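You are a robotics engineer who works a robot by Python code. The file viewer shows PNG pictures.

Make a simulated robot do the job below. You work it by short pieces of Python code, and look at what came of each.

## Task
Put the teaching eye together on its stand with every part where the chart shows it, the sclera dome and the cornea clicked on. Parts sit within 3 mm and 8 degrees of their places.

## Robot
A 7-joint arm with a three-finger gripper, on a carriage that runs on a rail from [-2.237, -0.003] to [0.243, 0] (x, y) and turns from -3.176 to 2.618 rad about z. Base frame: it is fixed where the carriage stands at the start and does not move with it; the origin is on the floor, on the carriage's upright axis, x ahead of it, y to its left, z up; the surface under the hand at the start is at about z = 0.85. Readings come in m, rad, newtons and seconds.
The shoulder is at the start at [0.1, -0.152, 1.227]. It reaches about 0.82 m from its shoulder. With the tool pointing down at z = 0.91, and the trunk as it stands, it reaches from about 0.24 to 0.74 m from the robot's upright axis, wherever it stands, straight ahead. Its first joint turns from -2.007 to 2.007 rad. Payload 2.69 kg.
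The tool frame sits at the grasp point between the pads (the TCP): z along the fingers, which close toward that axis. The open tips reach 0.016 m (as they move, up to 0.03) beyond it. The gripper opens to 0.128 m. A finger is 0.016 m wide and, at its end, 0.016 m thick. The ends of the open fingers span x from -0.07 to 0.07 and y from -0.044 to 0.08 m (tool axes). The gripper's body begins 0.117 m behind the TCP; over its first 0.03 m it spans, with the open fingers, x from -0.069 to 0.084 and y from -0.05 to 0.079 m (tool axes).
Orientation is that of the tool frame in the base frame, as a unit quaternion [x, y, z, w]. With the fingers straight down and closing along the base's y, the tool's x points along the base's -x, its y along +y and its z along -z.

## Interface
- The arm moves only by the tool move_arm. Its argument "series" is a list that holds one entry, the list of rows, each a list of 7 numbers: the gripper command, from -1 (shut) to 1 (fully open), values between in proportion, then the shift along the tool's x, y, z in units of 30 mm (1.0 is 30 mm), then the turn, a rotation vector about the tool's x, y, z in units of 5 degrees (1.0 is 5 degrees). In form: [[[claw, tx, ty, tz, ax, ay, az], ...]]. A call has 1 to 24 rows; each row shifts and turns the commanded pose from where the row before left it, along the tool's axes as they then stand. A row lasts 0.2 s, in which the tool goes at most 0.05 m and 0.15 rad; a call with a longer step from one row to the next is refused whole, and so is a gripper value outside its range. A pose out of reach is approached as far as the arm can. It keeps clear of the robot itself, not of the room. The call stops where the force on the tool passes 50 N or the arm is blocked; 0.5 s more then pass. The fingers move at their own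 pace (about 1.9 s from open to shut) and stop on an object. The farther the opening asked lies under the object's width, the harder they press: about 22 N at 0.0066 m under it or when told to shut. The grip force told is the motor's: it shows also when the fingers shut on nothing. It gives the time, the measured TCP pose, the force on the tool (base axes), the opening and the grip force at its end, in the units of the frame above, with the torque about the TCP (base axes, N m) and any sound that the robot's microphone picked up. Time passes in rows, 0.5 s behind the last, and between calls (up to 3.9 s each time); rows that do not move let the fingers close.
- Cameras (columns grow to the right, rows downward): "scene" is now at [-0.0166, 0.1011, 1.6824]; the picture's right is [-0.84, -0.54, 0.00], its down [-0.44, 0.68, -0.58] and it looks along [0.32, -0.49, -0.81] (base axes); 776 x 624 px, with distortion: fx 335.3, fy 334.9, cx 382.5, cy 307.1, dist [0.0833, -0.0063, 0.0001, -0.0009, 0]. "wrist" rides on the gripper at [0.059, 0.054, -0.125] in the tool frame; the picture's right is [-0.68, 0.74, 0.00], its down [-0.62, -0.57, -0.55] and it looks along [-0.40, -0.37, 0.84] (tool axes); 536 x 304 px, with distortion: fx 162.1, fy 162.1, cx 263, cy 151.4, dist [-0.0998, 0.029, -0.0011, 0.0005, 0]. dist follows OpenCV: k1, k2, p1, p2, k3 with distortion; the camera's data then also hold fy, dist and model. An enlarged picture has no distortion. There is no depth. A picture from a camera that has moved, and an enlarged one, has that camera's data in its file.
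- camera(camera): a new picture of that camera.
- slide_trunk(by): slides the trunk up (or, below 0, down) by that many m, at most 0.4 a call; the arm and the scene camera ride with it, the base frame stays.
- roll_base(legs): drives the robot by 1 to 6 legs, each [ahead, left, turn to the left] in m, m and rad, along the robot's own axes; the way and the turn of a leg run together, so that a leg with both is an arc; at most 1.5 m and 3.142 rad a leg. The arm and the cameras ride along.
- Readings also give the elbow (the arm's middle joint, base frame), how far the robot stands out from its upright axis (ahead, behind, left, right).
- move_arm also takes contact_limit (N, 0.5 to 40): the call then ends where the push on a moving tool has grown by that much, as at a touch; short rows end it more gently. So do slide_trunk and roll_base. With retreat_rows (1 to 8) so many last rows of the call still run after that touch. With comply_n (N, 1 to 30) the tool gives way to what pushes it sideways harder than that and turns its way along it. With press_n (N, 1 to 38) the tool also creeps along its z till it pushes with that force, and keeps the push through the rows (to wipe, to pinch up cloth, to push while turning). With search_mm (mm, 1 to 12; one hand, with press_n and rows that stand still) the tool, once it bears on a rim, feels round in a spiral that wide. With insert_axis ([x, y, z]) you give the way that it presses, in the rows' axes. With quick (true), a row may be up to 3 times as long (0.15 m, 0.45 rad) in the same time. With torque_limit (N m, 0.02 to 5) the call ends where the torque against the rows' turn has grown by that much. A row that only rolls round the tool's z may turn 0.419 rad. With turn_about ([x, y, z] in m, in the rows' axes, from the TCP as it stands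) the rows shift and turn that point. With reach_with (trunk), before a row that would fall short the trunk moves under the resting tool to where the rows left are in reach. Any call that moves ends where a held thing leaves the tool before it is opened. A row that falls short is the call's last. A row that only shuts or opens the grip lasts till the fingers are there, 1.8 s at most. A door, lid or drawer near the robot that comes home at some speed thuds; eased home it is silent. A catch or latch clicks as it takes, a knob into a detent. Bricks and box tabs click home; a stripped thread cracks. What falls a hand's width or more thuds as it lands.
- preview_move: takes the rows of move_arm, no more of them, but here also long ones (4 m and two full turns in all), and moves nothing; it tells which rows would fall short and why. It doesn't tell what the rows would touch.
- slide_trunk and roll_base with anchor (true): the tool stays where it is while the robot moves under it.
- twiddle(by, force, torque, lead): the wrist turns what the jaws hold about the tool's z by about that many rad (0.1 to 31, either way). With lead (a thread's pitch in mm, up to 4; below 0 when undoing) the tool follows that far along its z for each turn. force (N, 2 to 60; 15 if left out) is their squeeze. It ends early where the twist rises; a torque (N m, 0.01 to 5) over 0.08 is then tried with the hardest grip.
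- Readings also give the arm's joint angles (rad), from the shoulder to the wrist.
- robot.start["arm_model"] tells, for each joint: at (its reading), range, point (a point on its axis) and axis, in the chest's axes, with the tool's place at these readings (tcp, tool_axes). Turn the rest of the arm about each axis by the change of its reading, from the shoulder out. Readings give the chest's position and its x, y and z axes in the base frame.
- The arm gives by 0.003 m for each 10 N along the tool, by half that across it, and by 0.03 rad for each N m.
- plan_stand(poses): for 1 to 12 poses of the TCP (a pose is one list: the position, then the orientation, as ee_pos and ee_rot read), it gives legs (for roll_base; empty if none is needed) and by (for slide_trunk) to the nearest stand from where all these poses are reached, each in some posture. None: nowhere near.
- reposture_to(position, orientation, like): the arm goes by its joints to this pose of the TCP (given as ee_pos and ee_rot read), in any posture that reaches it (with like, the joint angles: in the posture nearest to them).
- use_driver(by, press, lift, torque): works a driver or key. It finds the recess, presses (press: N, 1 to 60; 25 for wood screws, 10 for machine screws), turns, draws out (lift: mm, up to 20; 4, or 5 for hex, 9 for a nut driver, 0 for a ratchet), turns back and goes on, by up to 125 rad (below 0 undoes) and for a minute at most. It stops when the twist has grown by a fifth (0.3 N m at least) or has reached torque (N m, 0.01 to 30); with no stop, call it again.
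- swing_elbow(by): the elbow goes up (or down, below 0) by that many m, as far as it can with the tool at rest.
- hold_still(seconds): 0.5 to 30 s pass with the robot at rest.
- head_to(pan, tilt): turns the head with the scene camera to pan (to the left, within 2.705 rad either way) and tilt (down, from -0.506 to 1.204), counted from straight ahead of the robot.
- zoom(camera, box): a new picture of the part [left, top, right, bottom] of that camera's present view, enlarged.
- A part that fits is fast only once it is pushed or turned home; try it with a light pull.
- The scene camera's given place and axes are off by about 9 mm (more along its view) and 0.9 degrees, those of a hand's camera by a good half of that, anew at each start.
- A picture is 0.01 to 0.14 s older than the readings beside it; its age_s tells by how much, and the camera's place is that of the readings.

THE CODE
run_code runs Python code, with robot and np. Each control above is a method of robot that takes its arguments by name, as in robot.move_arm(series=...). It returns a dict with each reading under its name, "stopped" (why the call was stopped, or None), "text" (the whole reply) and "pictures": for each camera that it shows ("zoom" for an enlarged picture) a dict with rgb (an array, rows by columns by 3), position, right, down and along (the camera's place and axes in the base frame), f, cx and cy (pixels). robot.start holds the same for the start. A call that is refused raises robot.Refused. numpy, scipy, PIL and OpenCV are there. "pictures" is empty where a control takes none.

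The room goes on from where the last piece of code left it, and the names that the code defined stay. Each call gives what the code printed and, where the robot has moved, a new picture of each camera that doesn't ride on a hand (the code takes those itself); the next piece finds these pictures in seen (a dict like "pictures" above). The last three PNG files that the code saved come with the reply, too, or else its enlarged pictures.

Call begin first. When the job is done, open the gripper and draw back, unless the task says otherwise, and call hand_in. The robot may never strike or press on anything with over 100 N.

Request:
begin()

```text
The code runs in /workdir/runs/start0.
time_s: 0.0
ee_pos: [0.2298, -0.436, 1.1488]
ee_rot: [0.0, 1.0, 0.0, 0.0]
ft_force: [-0.2, -0.3, 0.6]
wrist_torque: [-0.01, -0.04, 0.0]
opening: 0.1281
gripper_force: 0.1
joint angles: [1.312, -0.168, 0.213, 1.904, -0.332, 1.204, -1.477]
elbow: [0.139, -0.241, 1.5222]
trunk travel left (down, up): [-0.864, 0.126]
robot x, y, heading: [-0.0013, 0.0017, 0.003]
stands out: [0.453, 2.447, 0.231, 0.487]
chest position: [-0.0, 0.0001, 1.246]
chest axes: [[1.0, 0.0, 0.0], [0.0, 1.0, 0.0], [0.0, 0.0, 1.0]]
head pan, tilt: [-1.0, 0.948]
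at 0 s; pictures: scene
```

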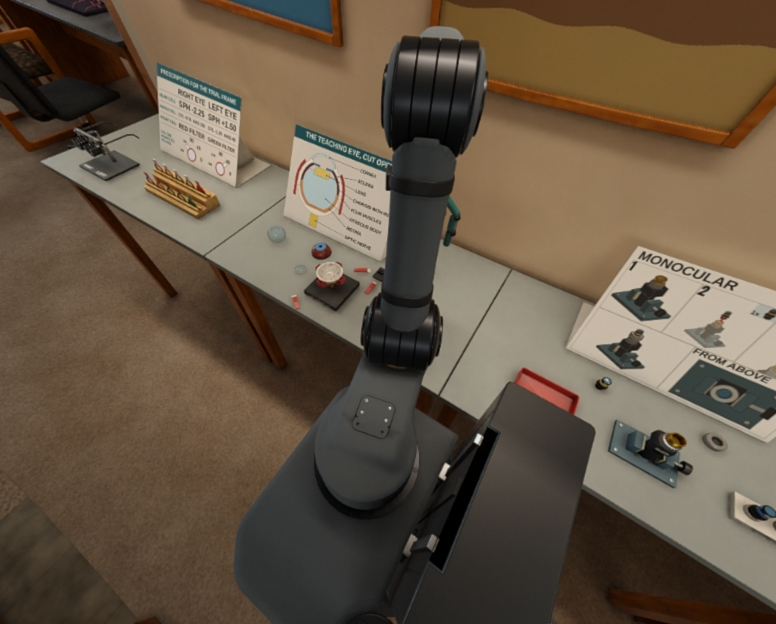

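```python
import numpy as np
from PIL import Image
print(robot.start.keys())
print(robot.start['arm_model'])
z=robot.zoom(camera='scene',box=[275,115,415,265]); Image.fromarray(z['pictures']['zoom']['rgb']).save('a.png')
z=robot.zoom(camera='scene',box=[260,215,400,325]); Image.fromarray(z['pictures']['zoom']['rgb']).save('b.png')
print({k:v for k,v in z['pictures']['zoom'].items() if k!='rgb'}, z['pictures']['zoom']['rgb'].shape)
w=robot.camera(camera='wrist'); Image.fromarray(w['pictures']['wrist']['rgb']).save('c.png')
print({k:v for k,v in w['pictures']['wrist'].items() if k!='rgb'})
print(w['text'])
```

```text
dict_keys(['stopped', 'text', 'time_s', 'ee_pos', 'ee_rot', 'ft_force', 'wrist_torque', 'opening', 'gripper_force', 'joint angles', 'elbow', 'trunk travel left (down, up)', 'robot x, y, heading', 'stands out', 'chest position', 'chest axes', 'head pan, tilt', 'pictures', 'arm_model'])
{'at': [1.31249, -0.16738, 0.21363, 1.90328, -0.33074, 1.20358, -1.47602], 'range': [[-1.95477, 1.95477], [-2.35619, 2.35619], [-0.31416, 2.70526], [0.03491, 2.56563], [-2.86234, 2.86234], [-2.86234, 2.86234], [-3.00197, 3.00197]], 'point': [[0.06, 0.0, -0.1], [0.1001, -0.1518, -0.02], [0.1001, -0.1518, 0.0], [0.1394, -0.2385, 0.2732], [0.1733, -0.3132, 0.2645], [0.2292, -0.4365, 0.1821], [0.2292, -0.4365, 0.1121]], 'axis': [[0.0, 0.0, -1.0], [0.0, 0.0, -1.0], [0.9108, 0.4129, 0.0], [0.9108, 0.4129, 0.0], [0.3528, -0.7783, -0.5195], [0.8621, 0.0819, -0.5002], [0.0, 0.0001, -1.0]], 'slides': [False, False, False, False, False, False, False], 'tcp': [0.2292, -0.4365, -0.0979], 'tool_axes': [[-1.0, 0.0001, 0.0], [0.0001, 1.0, 0.0001], [0.0, 0.0001, -1.0]]}
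{'position': array([-0.0166,  0.1011,  1.6824]), 'right': array([-0.8416, -0.5401,  0.    ]), 'down': array([-0.4385,  0.6833, -0.5838]), 'along': array([ 0.3153, -0.4913, -0.8119]), 'f': 1877.3, 'cx': 677.9, 'cy': 520.7, 'age_s': 0.016} (628, 776, 3)
{'position': array([ 0.1709, -0.3823,  1.2736]), 'right': array([ 6.772e-01,  7.358e-01, -4.000e-04]), 'down': array([ 0.6157, -0.5663,  0.548 ]), 'along': array([ 0.403 , -0.3713, -0.8365]), 'f': 162.1, 'cx': 263.0, 'cy': 151.4, 'fy': 162.1, 'dist': array([-0.0998,  0.029 , -0.0011,  0.0005,  0.    ]), 'model': 'radial', 'age_s': 0.018}
taken
at 0 s; pictures: a.png, b.png, c.png
```

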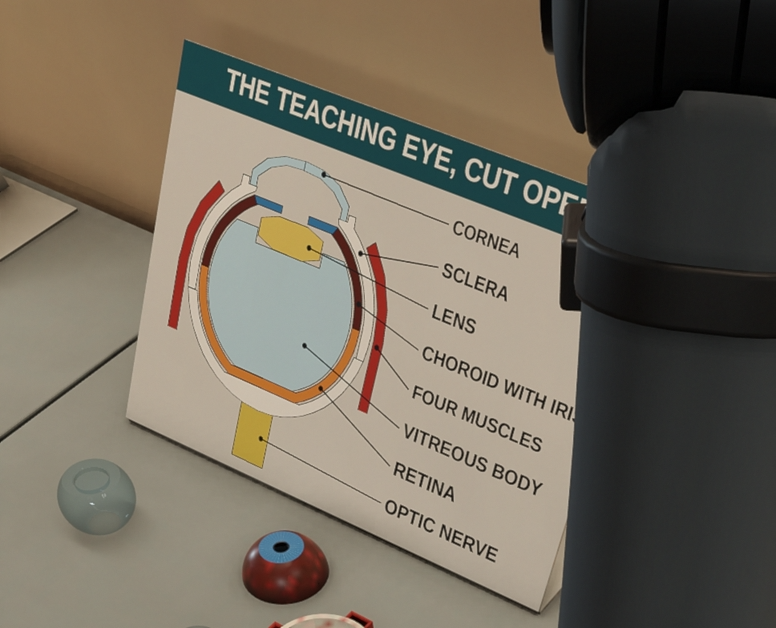

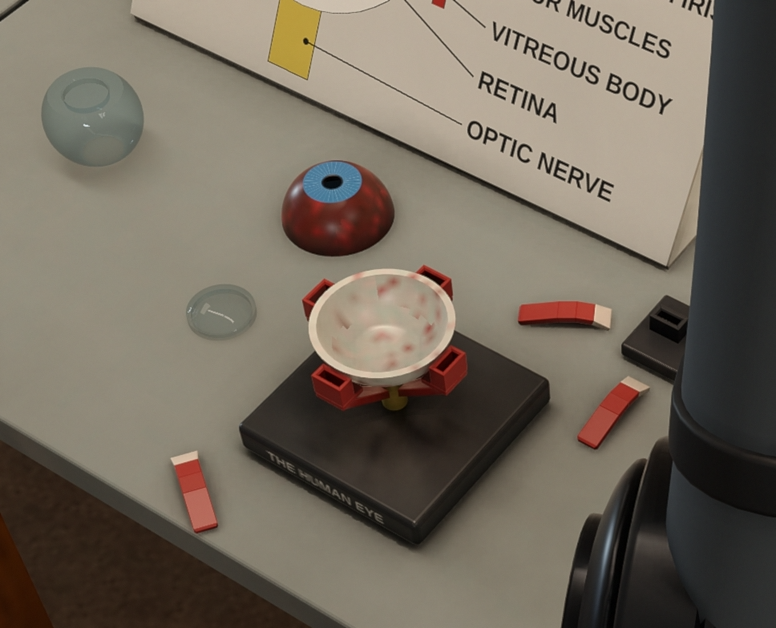

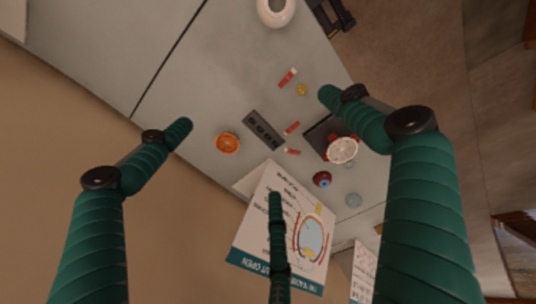

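```python
def Z(cam,box,name):
    z=robot.zoom(camera=cam,box=box); p=z['pictures']['zoom']; Image.fromarray(p['rgb']).save(name); return p
p1=Z('wrist',[200,0,380,110],'a.png')
p2=Z('wrist',[200,90,380,210],'b.png')
p3=Z('wrist',[220,160,380,304],'c.png')
for p in (p1,p2,p3): print({k:v for k,v in p.items() if k!='rgb'}, p['rgb'].shape)
```

```text
{'position': array([ 0.1709, -0.3823,  1.2736]), 'right': array([ 6.772e-01,  7.358e-01, -4.000e-04]), 'down': array([ 0.6157, -0.5663,  0.548 ]), 'along': array([ 0.403 , -0.3713, -0.8365]), 'f': 403.6, 'cx': 194.2, 'cy': 410.0, 'age_s': 0.018} (306, 536, 3)
{'position': array([ 0.1709, -0.3823,  1.2736]), 'right': array([ 6.772e-01,  7.358e-01, -4.000e-04]), 'down': array([ 0.6157, -0.5663,  0.548 ]), 'along': array([ 0.403 , -0.3713, -0.8365]), 'f': 390.0, 'cx': 196.5, 'cy': 156.2, 'age_s': 0.018} (306, 536, 3)
{'position': array([ 0.1709, -0.3823,  1.2736]), 'right': array([ 6.772e-01,  7.358e-01, -4.000e-04]), 'down': array([ 0.6157, -0.5663,  0.548 ]), 'along': array([ 0.403 , -0.3713, -0.8365]), 'f': 312.3, 'cx': 189.5, 'cy': -16.7, 'age_s': 0.018} (306, 536, 3)
at 0 s; pictures: a.png, b.png, c.png
```

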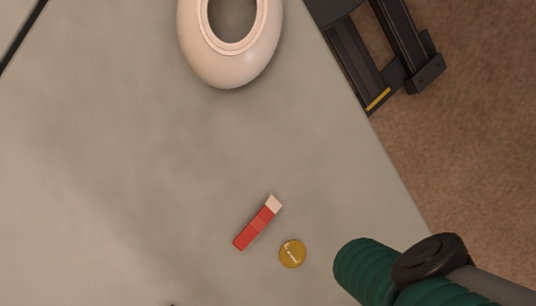

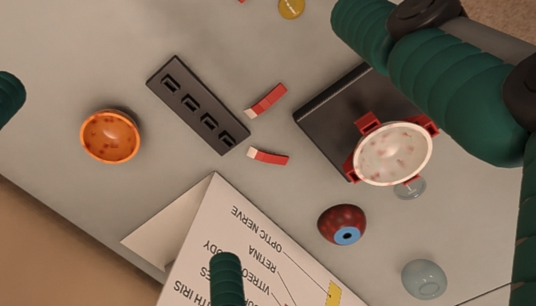

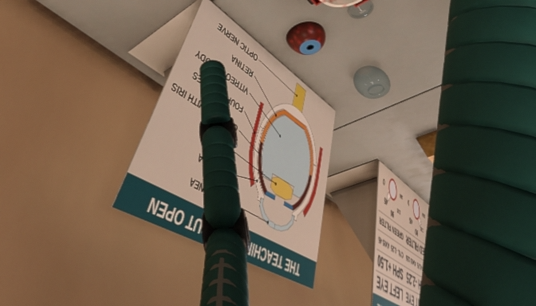

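```python
import cv2
from scipy.spatial.transform import Rotation as Rot
np.set_printoptions(precision=4,suppress=True,linewidth=160)
def ray(p,u,v):
    if 'dist' in p and p['dist'] is not None:
        K=np.array([[p['f'],0,p['cx']],[0,p.get('fy',p['f']),p['cy']],[0,0,1]])
        x,y=cv2.undistortPoints(np.array([[[u,v]]],float),K,np.array(p['dist']))[0,0]
    else:
        x=(u-p['cx'])/p['f'];y=(v-p['cy'])/p['f']
    d=x*np.array(p['right'])+y*np.array(p['down'])+np.array(p['along'])
    return np.array(p['position']),d/np.linalg.norm(d)
def onz(p,u,v,z):
    o,d=ray(p,u,v); return o+d*(z-o[2])/d[2]
def tri(rs):
    A=np.zeros((3,3));b=np.zeros(3)
    for o,d in rs:
        M=np.eye(3)-np.outer(d,d);A+=M;b+=M@o
    x=np.linalg.solve(A,b)
    return x,[np.linalg.norm(np.cross(x-o,d)) for o,d in rs]
ps=z['pictures']['zoom']
for n,(u,v),zz in [('dome',(230,30),.86),('m1',(257,222),.85),('lens',(292,253),.855)]:
    print(n,onz(p1,u,v,zz))
for n,(u,v),zz in [('retina',(110,137),.87),('rack',(198,105),.86),('m2',(266,102),.85),('m3',(268,156),.85),('bowl',(392,153),.92),('choroid',(346,236),.88),('cornea',(410,186),.855),('vit',(424,278),.87)]:
    print(n,onz(p2,u,v,zz))
print('bowl',tri([ray(p2,392,153),ray(ps,382,323)]))
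print('chor',tri([ray(p2,347,236),ray(ps,332,182)]))
print('vit',tri([ray(p2,424,278),ray(ps,93,116)]))
print('m2',tri([ray(p2,250,114),ray(ps,637,386)]))
print('m3',tri([ray(p2,251,153),ray(ps,603,317)]))
print('m4',onz(ps,195,490,.85))
print('edge',onz(ps,0,425,.85),onz(ps,370,620,.85))
print('chart',onz(ps,133,17,.85),onz(ps,668,266,.85))
```

```text
dome [ 0.1352 -0.3128  0.86  ]
m1 [ 0.2569 -0.3796  0.85  ]
lens [ 0.3015 -0.3714  0.855 ]
retina [ 0.2749 -0.6191  0.87  ]
rack [ 0.3188 -0.5162  0.86  ]
m2 [ 0.3742 -0.4572  0.85  ]
m3 [ 0.4376 -0.5018  0.85  ]
bowl [ 0.4809 -0.3814  0.92  ]
choroid [ 0.5993 -0.4937  0.88  ]
cornea [ 0.6032 -0.3885  0.855 ]
vit [ 0.7714 -0.4544  0.87  ]
bowl (array([ 0.4816, -0.3819,  0.9222]), [np.float64(0.002063818734661211), np.float64(0.002063818734661386)])
chor (array([ 0.6232, -0.4987,  0.8593]), [np.float64(0.0002714065090315083), np.float64(0.00027140650903144213)])
vit (array([ 0.7803, -0.4564,  0.8662]), [np.float64(0.0021105777808127432), np.float64(0.002110577780812749)])
m2 (array([ 0.3882, -0.4874,  0.8243]), [np.float64(0.0018367656637562747), np.float64(0.001836765663756271)])
m3 (array([ 0.4388, -0.5253,  0.8193]), [np.float64(0.0015640738321312589), np.float64(0.0015640738321313363)])
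m4 [ 0.5425 -0.2761  0.85  ]
edge [ 0.6662 -0.2513  0.85  ] [ 0.4082 -0.261   0.85  ]
chart [ 0.8437 -0.5568  0.85  ] [ 0.4142 -0.5591  0.85  ]
at 0 s; pictures: none, as the robot has not moved
```

```python
import time
S={'last':robot.start,'g':1.0}
def upd(r):
    if 'ee_pos' in r: S['last']=r
    return r
def pose():
    r=S['last']; return np.array(r['ee_pos']),Rot.from_quat(r['ee_rot'])
def brief(r):
    R=Rot.from_quat(r['ee_rot']).as_matrix()
    print('t',r['time_s'],'pos',np.array(r['ee_pos']),'z',R[:,2],'y',R[:,1],'F',r['ft_force'],'T',r['wrist_torque'],'open',r['opening'],'gf',r['gripper_force'],'stop',r['stopped'])
    for l in r['text'].split('\n'):
        if not any(l.startswith(k) for k in ('time_s','ee_pos','ee_rot','ft_force','wrist_torque','opening','gripper_force','joint angles','elbow','trunk travel','robot x','stands out','chest','head pan')): print('   |',l)
def rows_to(p0,R0,p1,R1,g,step=0.03,astep=0.12,nmin=1):
    p1=np.array(p1,float); rv=(R0.inv()*R1).as_rotvec()
    n=int(max(nmin,np.ceil(np.linalg.norm(p1-p0)/step),np.ceil(np.linalg.norm(rv)/astep)))
    rows=[]
    for i in range(n):
        Ri=R0*Rot.from_rotvec(rv*i/n)
        s=Ri.inv().apply((p1-p0)/n)/0.03
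        rows.append([float(g)]+[float(a) for a in s]+[float(a) for a in rv/n/np.radians(5)])
    return rows
def Rdown(yaw):
    # tool pointing down, tool y (single finger) along base direction yaw (deg)
    a=np.radians(yaw); y=np.array([np.cos(a),np.sin(a),0]); zz=np.array([0,0,-1.]); return Rot.from_matrix(np.c_[np.cross(y,zz),y,zz])
def go(p1,R1=None,g=None,step=0.03,astep=0.12,q=False,**kw):
    p0,R0=pose()
    if R1 is None: R1=R0
    if g is None: g=S['g']
    S['g']=g
    rows=rows_to(p0,R0,p1,R1,g,step,astep)
    for i in range(0,len(rows),24):
        r=upd(robot.move_arm(series=[rows[i:i+24]],**kw))
        if r['stopped']: break
    if not q or r['stopped']: brief(r)
    return r
def prev(p1,R1):
    p0,R0=pose(); rows=rows_to(p0,R0,p1,R1,S['g'],0.1,0.3)
    r=robot.preview_move(series=[rows]); print(r['text']); return r
poses=[[x,y,zz]+list(Rdown(90).as_quat()) for x,y,zz in [(0.135,-0.31,0.86),(0.275,-0.63,0.86),(0.48,-0.38,0.95),(0.78,-0.456,0.86),(0.54,-0.28,0.86)]]
print(robot.plan_stand(poses=poses)['text'])
print(Rdown(90).as_quat())
```

```text
legs: None
by: None
[0. 1. 0. 0.]
at 0 s; pictures: scene
```

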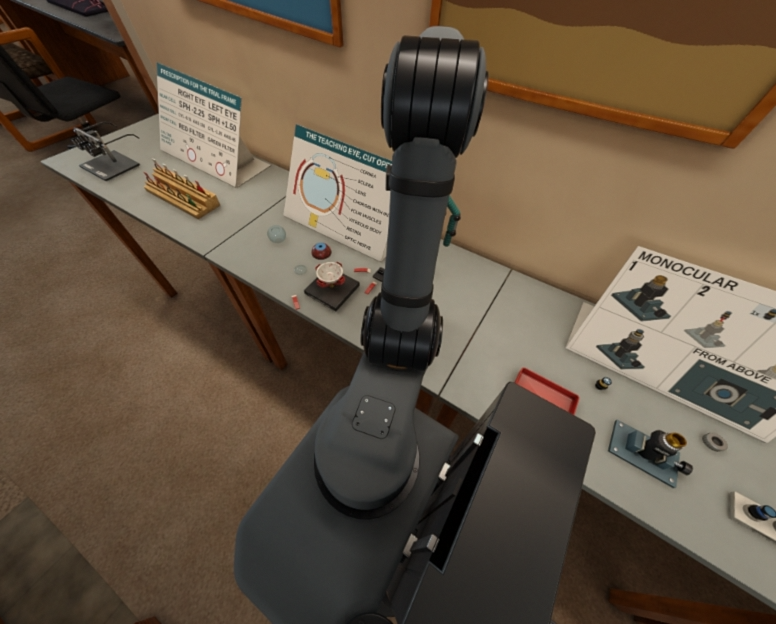

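```python
for P in poses:
    print(P[:3],robot.plan_stand(poses=[P])['text'].replace('\n',' | '))
prev([0.48,-0.38,1.05],Rdown(90))
prev([0.48,-0.38,0.95],Rdown(0))
prev([0.135,-0.31,0.86],Rdown(90))
```

```text
[0.135, -0.31, 0.86] legs: [] | by: 0.0
[0.275, -0.63, 0.86] legs: [[0.1504, 0.0002, 0.0], [0.0, 0.0, -0.262]] | by: -0.1
[0.48, -0.38, 0.95] legs: [[0.0738, 0.0001, 0.0]] | by: 0.0
[0.78, -0.456, 0.86] legs: None | by: None
[0.54, -0.28, 0.86] legs: [[0.0738, 0.0001, 0.0]] | by: 0.0
every row is in reach
every row is in reach
every row is in reach
at 0 s; pictures: scene
```

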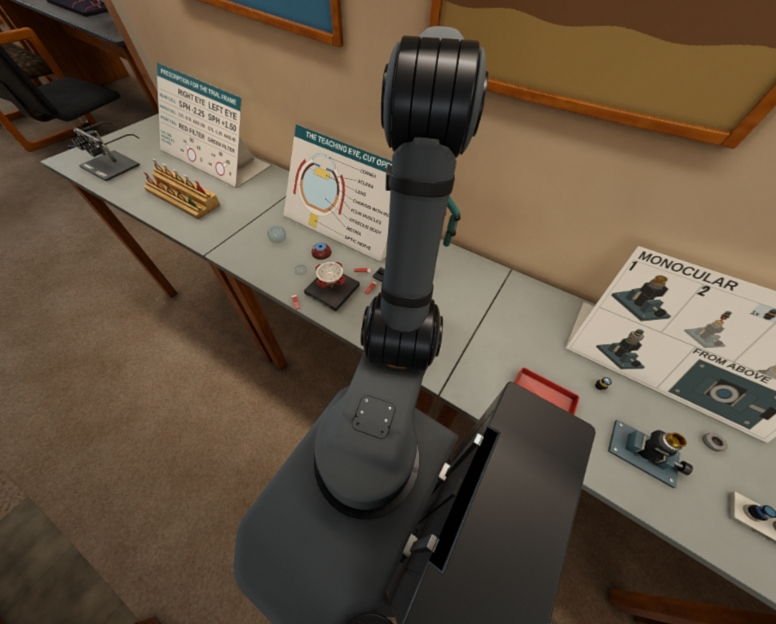

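```python
r=upd(robot.roll_base(legs=[[0.22,0,0]])); print(r['text'])
w=robot.camera(camera='wrist'); Image.fromarray(w['pictures']['wrist']['rgb']).save('c.png')
prev([0.78,-0.456,0.86],Rdown(90))
```

```text
time_s: 1.5
ee_pos: [0.4527, -0.4368, 1.1482]
ee_rot: [0.001, 1.0, 0.0, -0.002]
ft_force: [1.1, 0.2, 0.5]
wrist_torque: [-0.02, 0.07, -0.02]
opening: 0.1281
gripper_force: 0.1
joint angles: [1.311, -0.168, 0.215, 1.902, -0.335, 1.206, -1.473]
elbow: [0.3611, -0.2409, 1.5199]
trunk travel left (down, up): [-0.864, 0.126]
robot x, y, heading: [0.2222, 0.0018, 0.001]
stands out: [0.313, 2.668, 0.231, 0.487]
chest position: [0.2243, 0.0002, 1.2474]
chest axes: [[1.0, -0.0015, -0.0029], [0.0015, 1.0, 0.0], [0.0029, 0.0, 1.0]]
head pan, tilt: [-1.0, 0.948]
every row is in reach
at 2 s; pictures: scene, c.png
```

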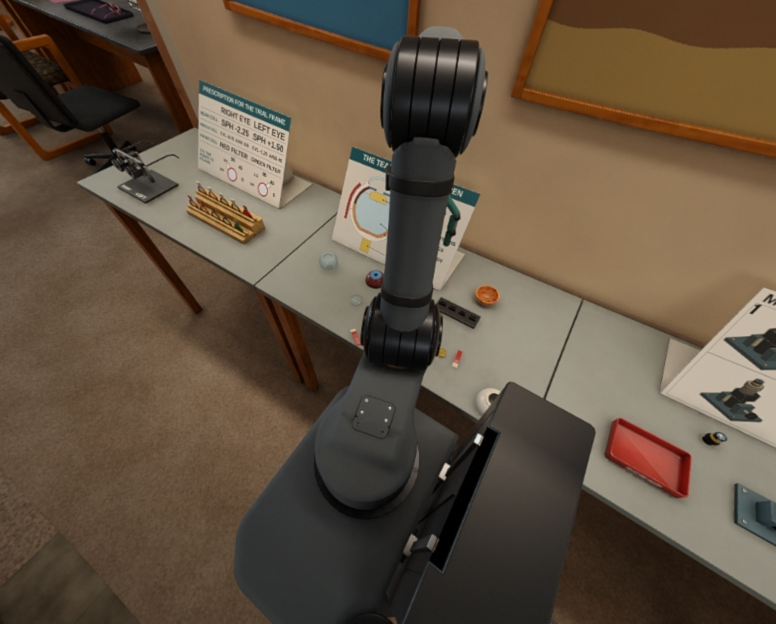

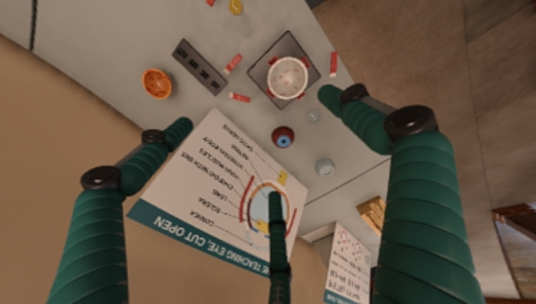

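```python
t=time.time()
pa=Z('wrist',[240,25,340,105],'a.png')
print(time.time()-t)
print({k:v for k,v in pa.items() if k!='rgb'})
pb=Z('wrist',[160,30,260,110],'b.png')
pc=Z('wrist',[255,100,345,180],'c.png')
print(S['last']['ee_rot'],S['last']['ee_pos'])
```

```text
1.0567941665649414
{'position': array([ 0.3935, -0.3822,  1.2743]), 'right': array([ 0.6779,  0.7352, -0.0039]), 'down': array([ 0.618 , -0.5668,  0.5447]), 'along': array([ 0.3983, -0.3716, -0.8386]), 'f': 561.8, 'cx': 167.6, 'cy': 468.6, 'age_s': 0.018}
[0.001, 1.0, 0.0, -0.002] [0.4527, -0.4368, 1.1482]
at 2 s; pictures: a.png, b.png, c.png
```

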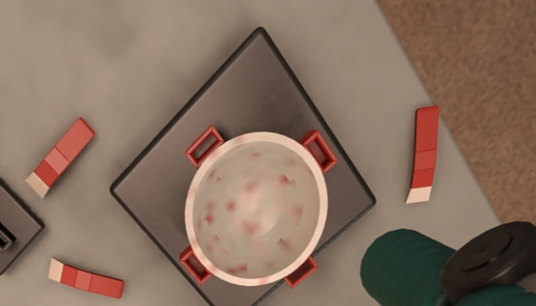

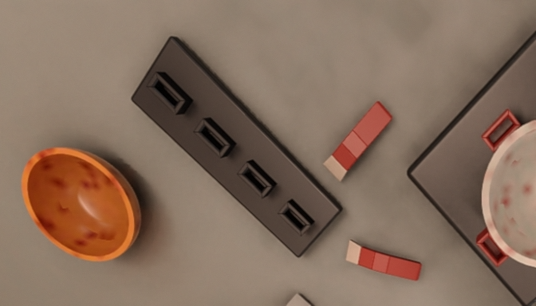

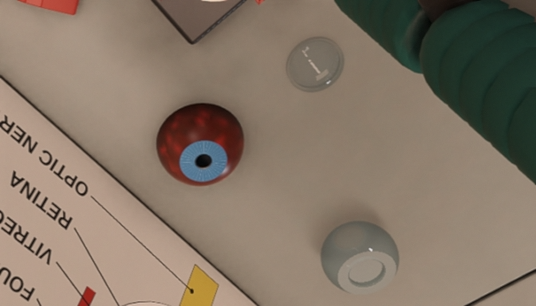

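```python
import pickle,os
os.makedirs('im',exist_ok=True)
W0=robot.camera(camera='wrist')['pictures']['wrist']
def proj(p,X):
    X=np.atleast_2d(np.array(X,float))-np.array(p['position'])
    x=X@np.array(p['right']);y=X@np.array(p['down']);zz=X@np.array(p['along'])
    x=x/zz;y=y/zz
    if p.get('dist') is not None:
        k1,k2,p1_,p2_,k3=p['dist'];r2=x*x+y*y;rad=1+k1*r2+k2*r2*r2+k3*r2**3
        x,y=x*rad+2*p1_*x*y+p2_*(r2+2*x*x),y*rad+p1_*(r2+2*y*y)+2*p2_*x*y
    return np.c_[p['f']*x+p['cx'],p.get('fy',p['f'])*y+p['cy']]
DB=[]
def snap(cam='wrist'):
    r=robot.camera(camera=cam); return r['pictures'][cam]
def zoomat(X,rad,cam='wrist',w=None,name=None,tag=''):
    if w is None: w=snap(cam)
    H,Wd=w['rgb'].shape[:2]
    c=proj(w,X)[0]
    pts=np.array(X)+rad*np.array([w['down'],-np.array(w['down']),w['right'],-np.array(w['right'])])
    uv=proj(w,pts); hh=max(np.abs(uv[:,1]-c[1]).max(),H/12); hw=max(np.abs(uv[:,0]-c[0]).max(),Wd/12)
    box=[int(max(0,c[0]-hw)),int(max(0,c[1]-hh)),int(min(Wd,c[0]+hw)),int(min(H,c[1]+hh))]
    p=robot.zoom(camera=cam,box=box)['pictures']['zoom']
    p['cam']=cam;p['tcp']=np.array(S['last']['ee_pos']);p['q']=np.array(S['last']['ee_rot']);p['tag']=tag;p['id']=len(DB);p['joints']=S['last']['joint angles']
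    DB.append(p)
    if name: Image.fromarray(p['rgb']).save(name)
    return p
def sheet(ims,name,cols=2,scale=1):
    ims=[i['rgb'] if isinstance(i,dict) else i for i in ims]
    h=max(i.shape[0] for i in ims);w_=max(i.shape[1] for i in ims);rows=(len(ims)+cols-1)//cols
    o=np.zeros((h*rows,w_*cols,3),np.uint8)
    for k,i in enumerate(ims): o[(k//cols)*h:(k//cols)*h+i.shape[0],(k%cols)*w_:(k%cols)*w_+i.shape[1]]=i
    if scale!=1: o=cv2.resize(o,None,fx=scale,fy=scale,interpolation=cv2.INTER_CUBIC)
    Image.fromarray(o).save(name)
B=np.array([0.485,-0.385,0.915])
cal=[]
for yaw in (90,30,-30):
    go([0.485,-0.385,1.04],Rdown(yaw))
    print(S['last']['joint angles'])
    w=snap(); cal.append((w,zoomat(B,0.055,w=w,tag='bowl')))
sheet([a for c in cal for a in c],'a.png')
```

```text
t 3.0 pos [ 0.4828 -0.3851  1.0401] z [ 0.  0. -1.] y [0.002 1.    0.   ] F [0.1, -0.3, 0.2] T [-0.01, 0.05, -0.01] open 0.1281 gf 0.1 stop None
   | joints allow a turn about the tool's z of: [4.538, -1.92]
[1.197, -0.173, 0.349, 2.269, -0.159, 0.609, -1.176]
t 5.1 pos [ 0.4852 -0.3849  1.042 ] z [ 0.0065  0.0032 -1.    ] y [0.8682 0.4961 0.0072] F [0.7, -0.3, 0.7] T [0.03, -0.03, 0.02] open 0.1281 gf 0.1 stop None
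   | joints allow a turn about the tool's z of: [3.491, -2.967]
[1.035, 0.08, 0.349, 2.265, -0.145, 0.613, -0.234]
t 7.2 pos [ 0.4849 -0.3841  1.0386] z [-0.0099  0.0012 -1.    ] y [ 0.8682 -0.4961 -0.0092] F [0.5, -0.2, -0.9] T [0.02, -0.01, 0.0] open 0.1281 gf 0.0 stop None
   | joints allow a turn about the tool's z of: [2.443, -4.014]
[0.853, 0.346, 0.368, 2.239, -0.175, 0.623, 0.742]
at 7 s; pictures: scene, a.png
```

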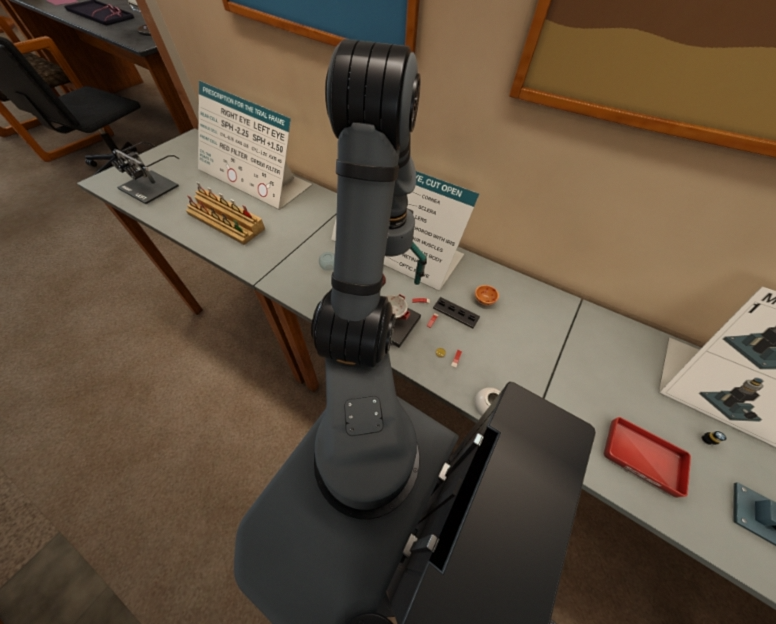

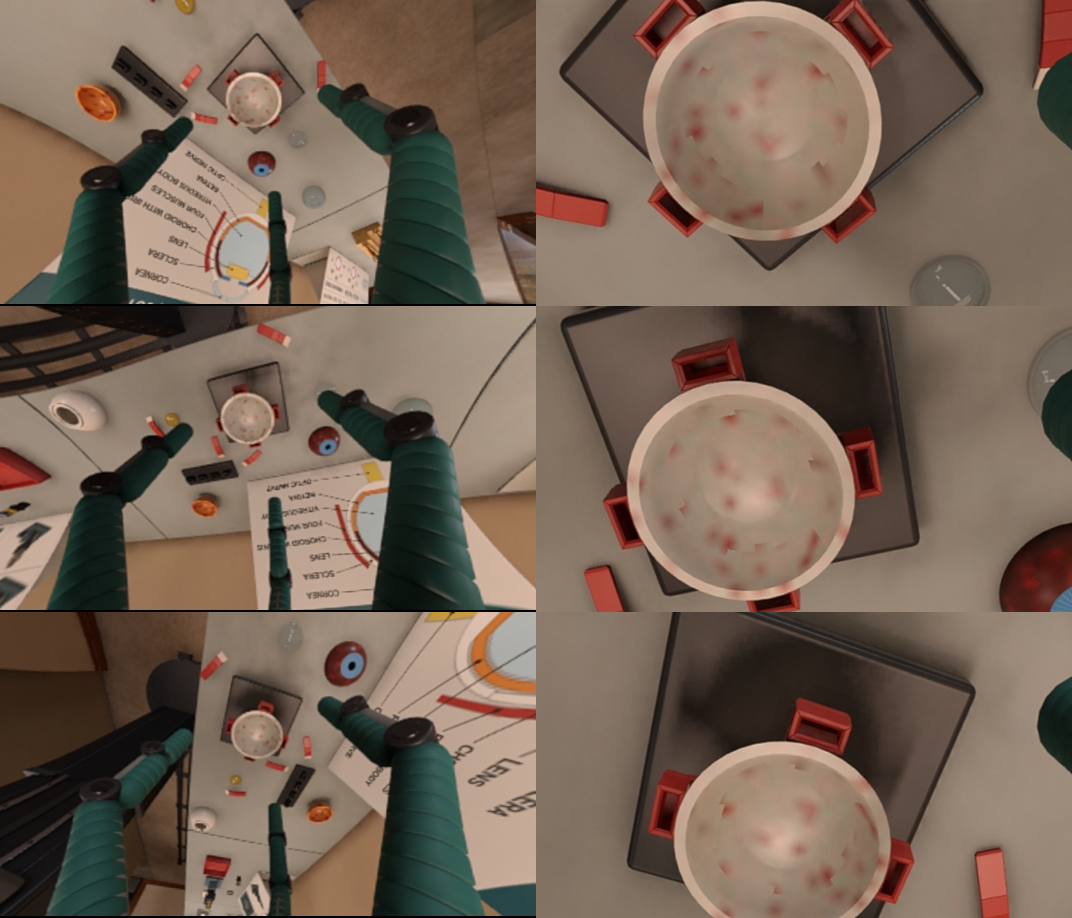

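```python
print(tri([ray(cal[0][1],762-536,120),ray(cal[1][1],741-536,490-306),ray(cal[2][1],782-536,845-612),ray(pa,256,208)]))
print(robot.hold_still(seconds=1)['text'])
```

```text
(array([ 0.4617, -0.3821,  0.9337]), [np.float64(0.0010178360494424098), np.float64(0.0008067126945146107), np.float64(0.0011978380995628574), np.float64(0.0020853613685697238)])
time_s: 8.2
ee_pos: [0.4848, -0.3841, 1.0387]
ee_rot: [0.864, 0.504, -0.004, -0.002]
ft_force: [0.2, 0.1, 1.0]
mean force: [0.05, -0.26, 0.17]
wrist_torque: [-0.02, 0.0, -0.03]
opening: 0.1281
gripper_force: 0.0
joint angles: [0.853, 0.346, 0.367, 2.239, -0.176, 0.621, 0.74]
elbow: [0.4326, -0.2442, 1.4997]
trunk travel left (down, up): [-0.864, 0.126]
robot x, y, heading: [0.2224, 0.0018, 0.001]
stands out: [0.366, 2.668, 0.231, 0.455]
chest position: [0.2216, -0.001, 1.2472]
chest axes: [[1.0, -0.0014, 0.0], [0.0014, 1.0, 0.0], [0.0, 0.0, 1.0]]
head pan, tilt: [-1.0, 0.948]
at 8 s; pictures: scene
```

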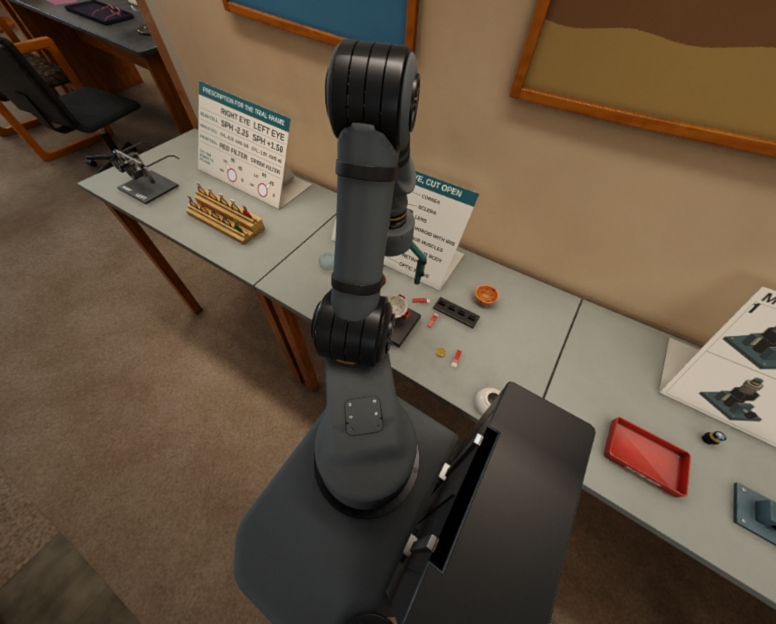

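```python
B=np.array([0.462,-0.382,0.934])
def err(p1,R1):
    p,R=pose(); return np.array(p1)-p,(R1*R.inv()).as_rotvec()
def fine(p1,R1=None,n=3,tol=0.0005,atol=0.004,v=False,**kw):
    if R1 is None: R1=pose()[1]
    for i in range(n):
        e,a=err(p1,R1)
        if v: print('  err',e*1000,np.degrees(a))
        if np.linalg.norm(e)<tol and np.linalg.norm(a)<atol: break
        r=go(p1,R1,q=True,**kw)
        if r['stopped']: break
    e,a=err(p1,R1); print('err mm',np.round(e*1000,1),'deg',np.round(np.degrees(a),2),'F',S['last']['ft_force'])
cal2=[]
for yaw in (-90,-150,-90,-30,30,90,150):
    go([0.462,-0.382,1.03],Rdown(yaw),q=True)
    fine([0.462,-0.382,1.03],Rdown(yaw),v=True)
    w=snap(); cal2.append((w,zoomat(B,0.05,w=w,tag='bowl')))
sheet([c[1] for c in cal2],'a.png')
print(S['last']['text'])
```

```text
err [0.6 0.8 0.9] [-0.      0.3438  0.1146]
  err [-1.3 -0.8 -0.4] [ 0.4584 -0.1146 -0.1146]
  err [ 1.2  1.  -0.9] [-0.3438  0.2292  0.    ]
err mm [ 0.6 -0.1  1. ] deg [-0.11 -0.34 -0.23] F [0.9, -0.3, -0.3]
  err [-1.2  0.3 -1.1] [0.1565 0.0419 0.5129]
  err [ 0.9 -1.3  1.1] [ 0.2139  0.1412 -0.5102]
  err [-1.1  1.   0.3] [-0.2712 -0.2405  0.1581]
err mm [ 1.2  1.  -1.1] deg [0.21 0.14 0.16] F [0.1, 0.0, 0.0]
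  err [-1.1 -0.5  0.2] [ 0.     -0.2292 -0.3438]
  err [1.4 0.4 0.2] [-0.1146  0.3438 -0.1146]
  err [ 0.   0.3 -0.6] [ 0.     -0.1146  0.3438]
err mm [ 0.  -0.6  0.4] deg [ 0.11 -0.34  0.  ] F [-0.2, -0.1, 0.6]
  err [-1.8 -0.3  0.3] [ 0.1832  0.3705 -0.4139]
  err [0.5 0.5 0.4] [-0.1146  0.1984  0.155 ]
  err [0.7 0.5 0.4] [-0.2138  0.1411  0.155 ]
err mm [-0.2 -0.5 -1.7] deg [ 0.17 -0.3   0.25] F [0.1, 0.1, -0.9]
  err [ 0.3 -0.8  0.4] [-0.2138 -0.1411 -0.155 ]
  err [ 0.   0.9 -0.5] [ 0.042  -0.1566 -0.0978]
  err [-0.9 -0.2  1.6] [-0.1146 -0.1984 -0.155 ]
err mm [ 0.6  0.9 -0.7] deg [-0.01  0.67  0.26] F [0.0, 0.0, -0.4]
  err [-1.2 -2.3  0.2] [ 0.1146 -0.1146 -0.1146]
  err [0.7 0.6 0.6] [ 0.1146 -0.     -0.    ]
  err [ 0.2  0.3 -0.2] [ 0.1146 -0.     -0.    ]
err mm [ 0.2  0.3 -0.2] deg [ 0.11 -0.   -0.  ] F [-0.4, -0.2, -0.4]
  err [ 0.   0.1 -0.5] [-0.0993 -0.0573 -0.1581]
  err [-0.2  0.1 -0.5] [-0.1984 -0.1145 -0.1006]
  err [0.3 0.7 1.2] [ 0.0839  0.3131 -0.0015]
err mm [ 0.1  0.  -2. ] deg [-0.16  0.04  0.1 ] F [0.6, -0.1, 0.3]
time_s: 33.5
ee_pos: [0.4619, -0.382, 1.032]
ee_rot: [-0.499, 0.866, 0.001, 0.001]
ft_force: [0.6, -0.1, 0.3]
wrist_torque: [-0.01, 0.0, 0.01]
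opening: 0.1281
gripper_force: 0.1
joint angles: [1.367, -0.377, 0.363, 2.306, -0.14, 0.552, -2.178]
elbow: [0.3844, -0.2662, 1.5046]
joints allow a turn about the tool's z of: [5.585, -0.873]
trunk travel left (down, up): [-0.864, 0.126]
robot x, y, heading: [0.2224, 0.0018, 0.001]
stands out: [0.321, 2.668, 0.231, 0.469]
chest position: [0.2206, 0.0004, 1.2466]
chest axes: [[1.0, -0.0014, 0.0], [0.0014, 1.0, -0.0001], [0.0, 0.0001, 1.0]]
head pan, tilt: [-1.0, 0.948]
at 34 s; pictures: scene, a.png
```

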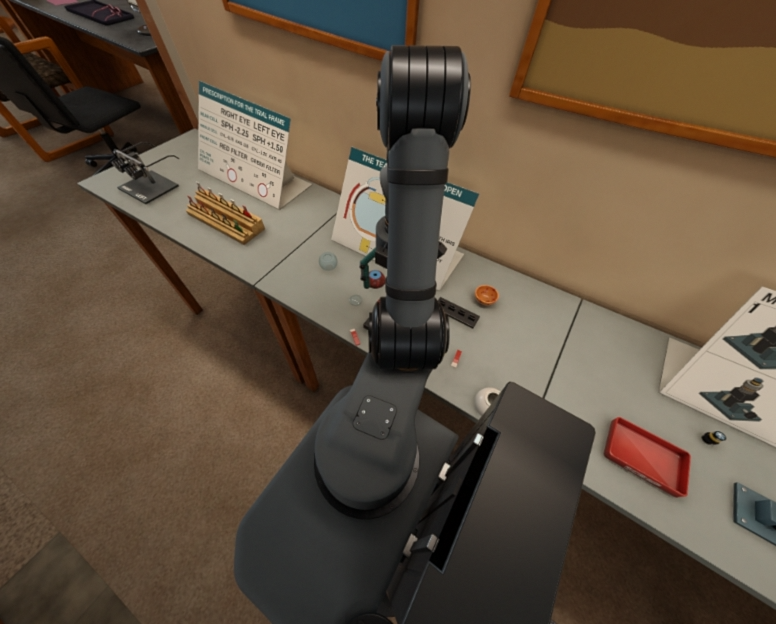

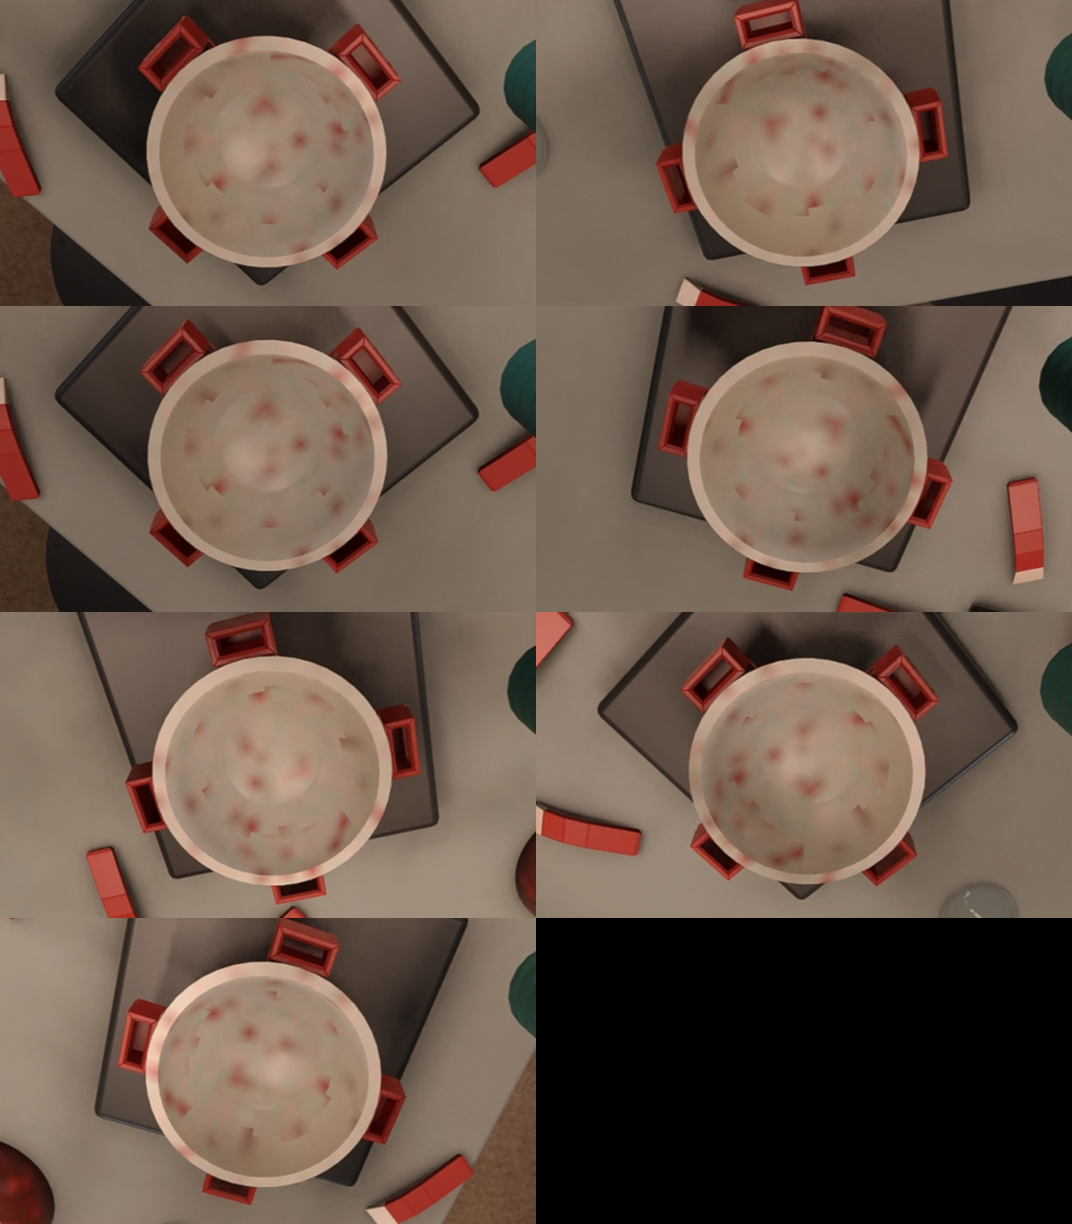

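```python
w=snap(); c=proj(w,B)[0]; box=[int(c[0]-45),int(c[1]-26),int(c[0]+45),int(c[1]+26)]
def gray(p): return cv2.cvtColor(p['rgb'],cv2.COLOR_RGB2GRAY).astype(np.float32)
ref=robot.zoom(camera='wrist',box=box)['pictures']['zoom']
win=cv2.createHanningWindow(gray(ref).shape[::-1],cv2.CV_32F)
def chk(r):
    p=robot.zoom(camera='wrist',box=box)['pictures']['zoom']
    wm=np.eye(2,3,dtype=np.float32)
    _,wm=cv2.findTransformECC(gray(ref)[30:280,140:400],gray(p)[30:280,140:400],wm,cv2.MOTION_TRANSLATION)
    print(np.array(r['ee_pos']),r['ee_rot'],'img',wm[:,2],'pred',proj(p,B)[0]-proj(ref,B)[0])
for k in range(3):
    r=upd(robot.move_arm(series=[[[1,0,0,0,0,0,0]]])); chk(r)
print('out and back')
for k in range(4):
    r=upd(robot.move_arm(series=[[[1,0,0,-0.5,0,0,0],[1,0,0,0.5,0,0,0],[1,0,0,0,0,0,0]]])); chk(r)
print('two calls')
for k in range(4):
    r=upd(robot.move_arm(series=[[[1,0,0,-0.5,0,0,0]]]));r=upd(robot.move_arm(series=[[[1,0,0,0.5,0,0,0]]])); chk(r)
print(ref['f'])
```

```text
[ 0.462  -0.3821  1.0317] [-0.499, 0.866, 0.001, 0.001] img [0.0695 0.372 ] pred [0.3738 0.1092]
[ 0.462  -0.382   1.0317] [-0.499, 0.866, 0.001, 0.001] img [-0.0501  0.4051] pred [0.3419 0.2762]
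[ 0.462  -0.382   1.0317] [-0.499, 0.866, 0.001, 0.001] img [-0.301   0.4607] pred [-0.2247  0.5243]
out and back
[ 0.4615 -0.3806  1.0317] [-0.499, 0.866, 0.001, 0.001] img [-4.4056 -2.05  ] pred [-2.4981  1.0928]
[ 0.4621 -0.3804  1.032 ] [-0.499, 0.866, 0.001, 0.001] img [-2.7891 -2.5761] pred [-0.3041  0.5564]
[ 0.4622 -0.3807  1.0322] [-0.499, 0.866, 0.001, 0.001] img [-0.8125 -2.7288] pred [-5.468  -7.3012]
[ 0.4618 -0.3803  1.0318] [-0.499, 0.866, 0.001, 0.001] img [-3.05   -0.9642] pred [-7.5803 -5.5489]
two calls
[ 0.4623 -0.3824  1.0303] [-0.499, 0.867, 0.002, 0.0] img [ 2.3516 -0.1468] pred [ 4.3807 -0.3159]
[ 0.4622 -0.3815  1.031 ] [-0.5, 0.866, 0.001, 0.0] img [ 0.2145 -0.6611] pred [-0.0027 -2.4294]
[ 0.4623 -0.3815  1.0314] [-0.5, 0.866, 0.001, -0.001] img [-1.3326 -0.6586] pred [-1.2561 -2.6948]
[ 0.4613 -0.382   1.032 ] [-0.499, 0.867, 0.002, 0.001] img [ 2.2756 -1.4984] pred [ 2.3276 -3.2514]
928.7
at 44 s; pictures: scene, 102_zoom.png, 105_zoom.png, 108_zoom.png
```

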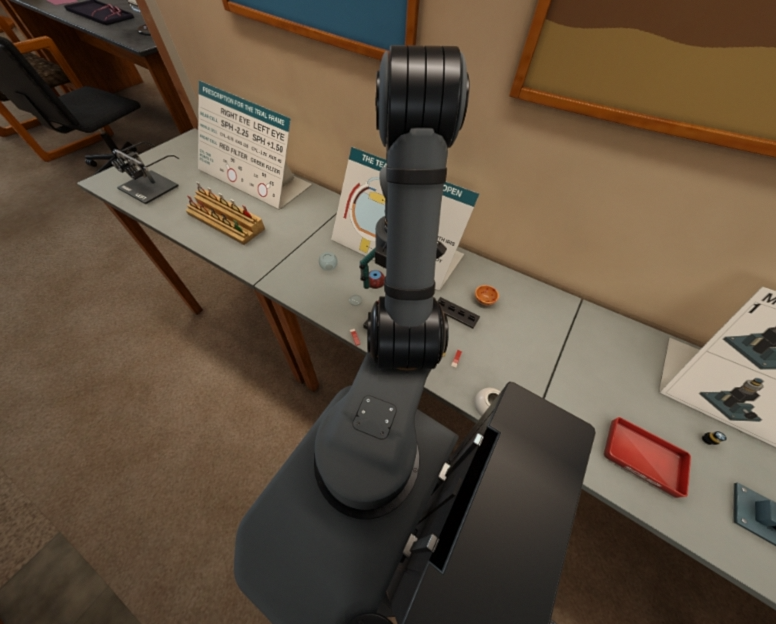

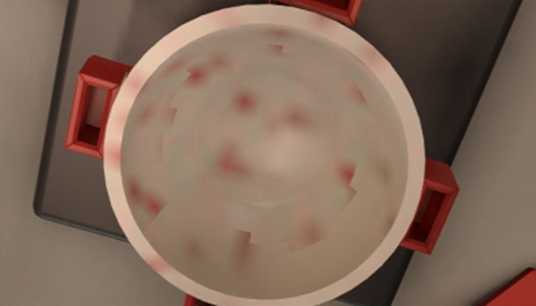

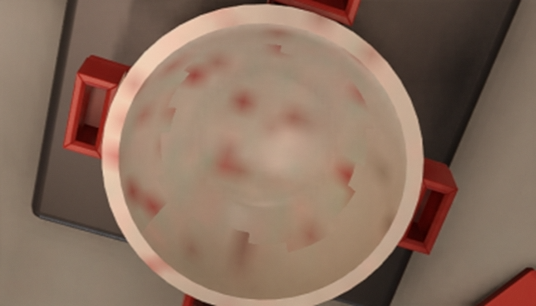

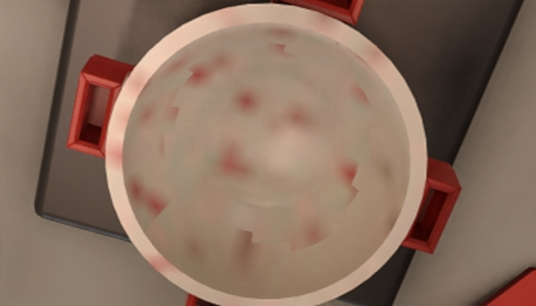

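```python
S['cp'],S['cR']=pose()
S['cp']=np.array([0.4620,-0.3815,1.0315])
def sync():
    S['cp'],S['cR']=pose()
def resid():
    p,R=pose(); return p-S['cp'],(R*S['cR'].inv()).as_rotvec()
def go(p1=None,R1=None,g=None,step=0.03,astep=0.12,q=False,nmin=1,tail=0,**kw):
    p0,R0=S['cp'],S['cR']
    if p1 is None: p1=p0
    if R1 is None: R1=R0
    if g is None: g=S['g']
    S['g']=g
    rows=rows_to(p0,R0,p1,R1,g,step,astep,nmin)+[[float(g),0,0,0,0,0,0]]*tail
    for i in range(0,len(rows),24):
        r=upd(robot.move_arm(series=[rows[i:i+24]],**kw))
        if r['stopped']: break
    S['cp'],S['cR']=np.array(p1,float),R1
    e,a=resid()
    if not q or r['stopped'] or np.linalg.norm(e)>0.003:
        brief(r); print('   resid mm',np.round(e*1000,1),'deg',np.round(np.degrees(a),2))
    if r['stopped'] or np.linalg.norm(e)>0.006 or 'press_n' in kw or 'comply_n' in kw: sync(); print('   (synced)')
    return r
def brief(r):
    R=Rot.from_quat(r['ee_rot']).as_matrix()
    print('t',r['time_s'],'pos',np.array(r['ee_pos']),'z',np.round(R[:,2],3),'y',np.round(R[:,1],3),'F',r.get('mean force',r['ft_force']),'T',r['wrist_torque'],'open',r['opening'],'gf',r['gripper_force'],'stop',r['stopped'])
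    for l in r['text'].split('\n'):
        if not any(l.startswith(k) for k in ('time_s','ee_pos','ee_rot','ft_force','mean force','wrist_torque','opening','gripper_force','joint angles','elbow','trunk travel','robot x','stands out','chest','head pan','joints allow')): print('   |',l)
def tilt(R,ax,deg): return Rot.from_rotvec(np.radians(deg)*np.array(ax,float))*R
views=[([0.462,-0.382,1.13],Rdown(150)),([0.462,-0.382,0.985],Rdown(150)),([0.462,-0.382,0.985],Rdown(90)),([0.42,-0.36,1.0],Rdown(90)),([0.462,-0.382,1.13],Rdown(60)),
 ([0.462,-0.382,1.0],tilt(Rdown(60),[0,1,0],-25)),([0.462,-0.382,1.0],tilt(Rdown(30),[1,0,0],-20)),([0.462,-0.382,0.985],Rdown(-30)),([0.462,-0.382,1.13],Rdown(-30)),([0.49,-0.36,1.02],Rdown(-60)),([0.462,-0.382,1.13],Rdown(-120)),([0.462,-0.382,0.985],Rdown(-120)),([0.462,-0.382,1.0],tilt(Rdown(-90),[0,1,0],-25))]
cal3=[]
for P,R in views:
    go(P,R,q=True,tail=1); e,a=resid(); print(np.round(e*1000,1),np.round(np.degrees(a),2))
    w=snap(); cal3.append((w,zoomat(B,0.05,w=w,tag='bowl')))
sheet([c[1] for c in cal3],'a.png',cols=3,scale=0.7)
```

```text
[ 0.9  1.5 -1.4] [-0.33  0.34 -0.16]
[-0.3  0.5  0. ] [-0.33  0.34 -0.16]
[ 0.1  0.5 -1. ] [-0.23  0.23 -0.23]
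[ 0.3  0.4 -0.7] [-0.46  0.   -0.11]
[ 0.8  2.  -0.6] [-0.21  0.53 -0.13]
[-0.9  1.3  0. ] [-0.29  0.2  -0.1 ]
[-0.4 -0.2 -0.9] [-0.42  0.29 -0.32]
[-0.3  0.7  2.7] [-3.98  2.08 10.84]
t 59.6 pos [ 0.4613 -0.3809  0.9899] z [-0.029 -0.072 -0.997] y [ 0.945 -0.328 -0.004] F [-1.7, 0.0, 0.0] T [0.0, 0.03, 0.0] open 0.1281 gf 0.2 stop None
   | out of reach, approached as far as the arm can: row 1 (row 1: joint 5 at its end (1 is at the shoulder); short by 0.026 m and 0.0 rad)
   resid mm [  -0.7    1.1 -140.1] deg [-3.98  2.08 10.84]
   (synced)
[0. 0. 0.] [0. 0. 0.]
t 60.2 pos [ 0.4624 -0.3806  0.9907] z [-0.032 -0.073 -0.997] y [ 0.936 -0.351 -0.004] F [0.7, 0.1, 0.2] T [-0.01, 0.02, 0.02] open 0.1281 gf 0.1 stop None
   | out of reach, approached as far as the arm can: row 1 (row 1: joint 5 at its end (1 is at the shoulder); short by 0.006 m and 0.087 rad)
   resid mm [-27.6 -20.6 -29.3] deg [-3.4   3.21 39.43]
   (synced)
[0. 0. 0.] [0. 0. 0.]
t 60.9 pos [ 0.4612 -0.3792  0.9933] z [-0.042 -0.078 -0.996] y [ 0.922 -0.387 -0.008] F [0.7, 0.4, -0.5] T [-0.03, 0.01, -0.01] open 0.1281 gf 0.1 stop None
   | out of reach, approached as far as the arm can: row 1 (row 1: joint 5 at its end (1 is at the shoulder); short by 0.007 m and 0.087 rad)
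   resid mm [  -0.8    2.8 -136.7] deg [-1.32  5.59 97.15]
   (synced)
[0. 0. 0.] [0. 0. 0.]
t 61.6 pos [ 0.4606 -0.3779  0.9912] z [-0.04  -0.071 -0.997] y [ 0.857 -0.515  0.002] F [-1.0, 0.2, -0.8] T [0.01, 0.01, -0.01] open 0.1281 gf 0.0 stop None
   | out of reach, approached as far as the arm can: row 2 (row 2: joint 5 at its end (1 is at the shoulder); short by 0.001 m and 0.087 rad)
   resid mm [-1.4  4.1  6.2] deg [-1.43  4.98 88.92]
   (synced)
[0. 0. 0.] [0. 0. 0.]
t 62.1 pos [ 0.4603 -0.3769  0.9915] z [-0.04  -0.071 -0.997] y [ 0.854 -0.521  0.002] F [0.4, 0.0, -0.9] T [0.04, 0.01, 0.02] open 0.1281 gf 0.0 stop None
   | out of reach, approached as far as the arm can: row 1 (row 1: joint 5 at its end (1 is at the shoulder); short by 0.001 m and 0.105 rad)
   resid mm [-1.7  5.1 -8.5] deg [-15.29  26.95  57.23]
   (synced)
[0. 0. 0.] [0. 0. 0.]
at 62 s; pictures: scene, a.png
```

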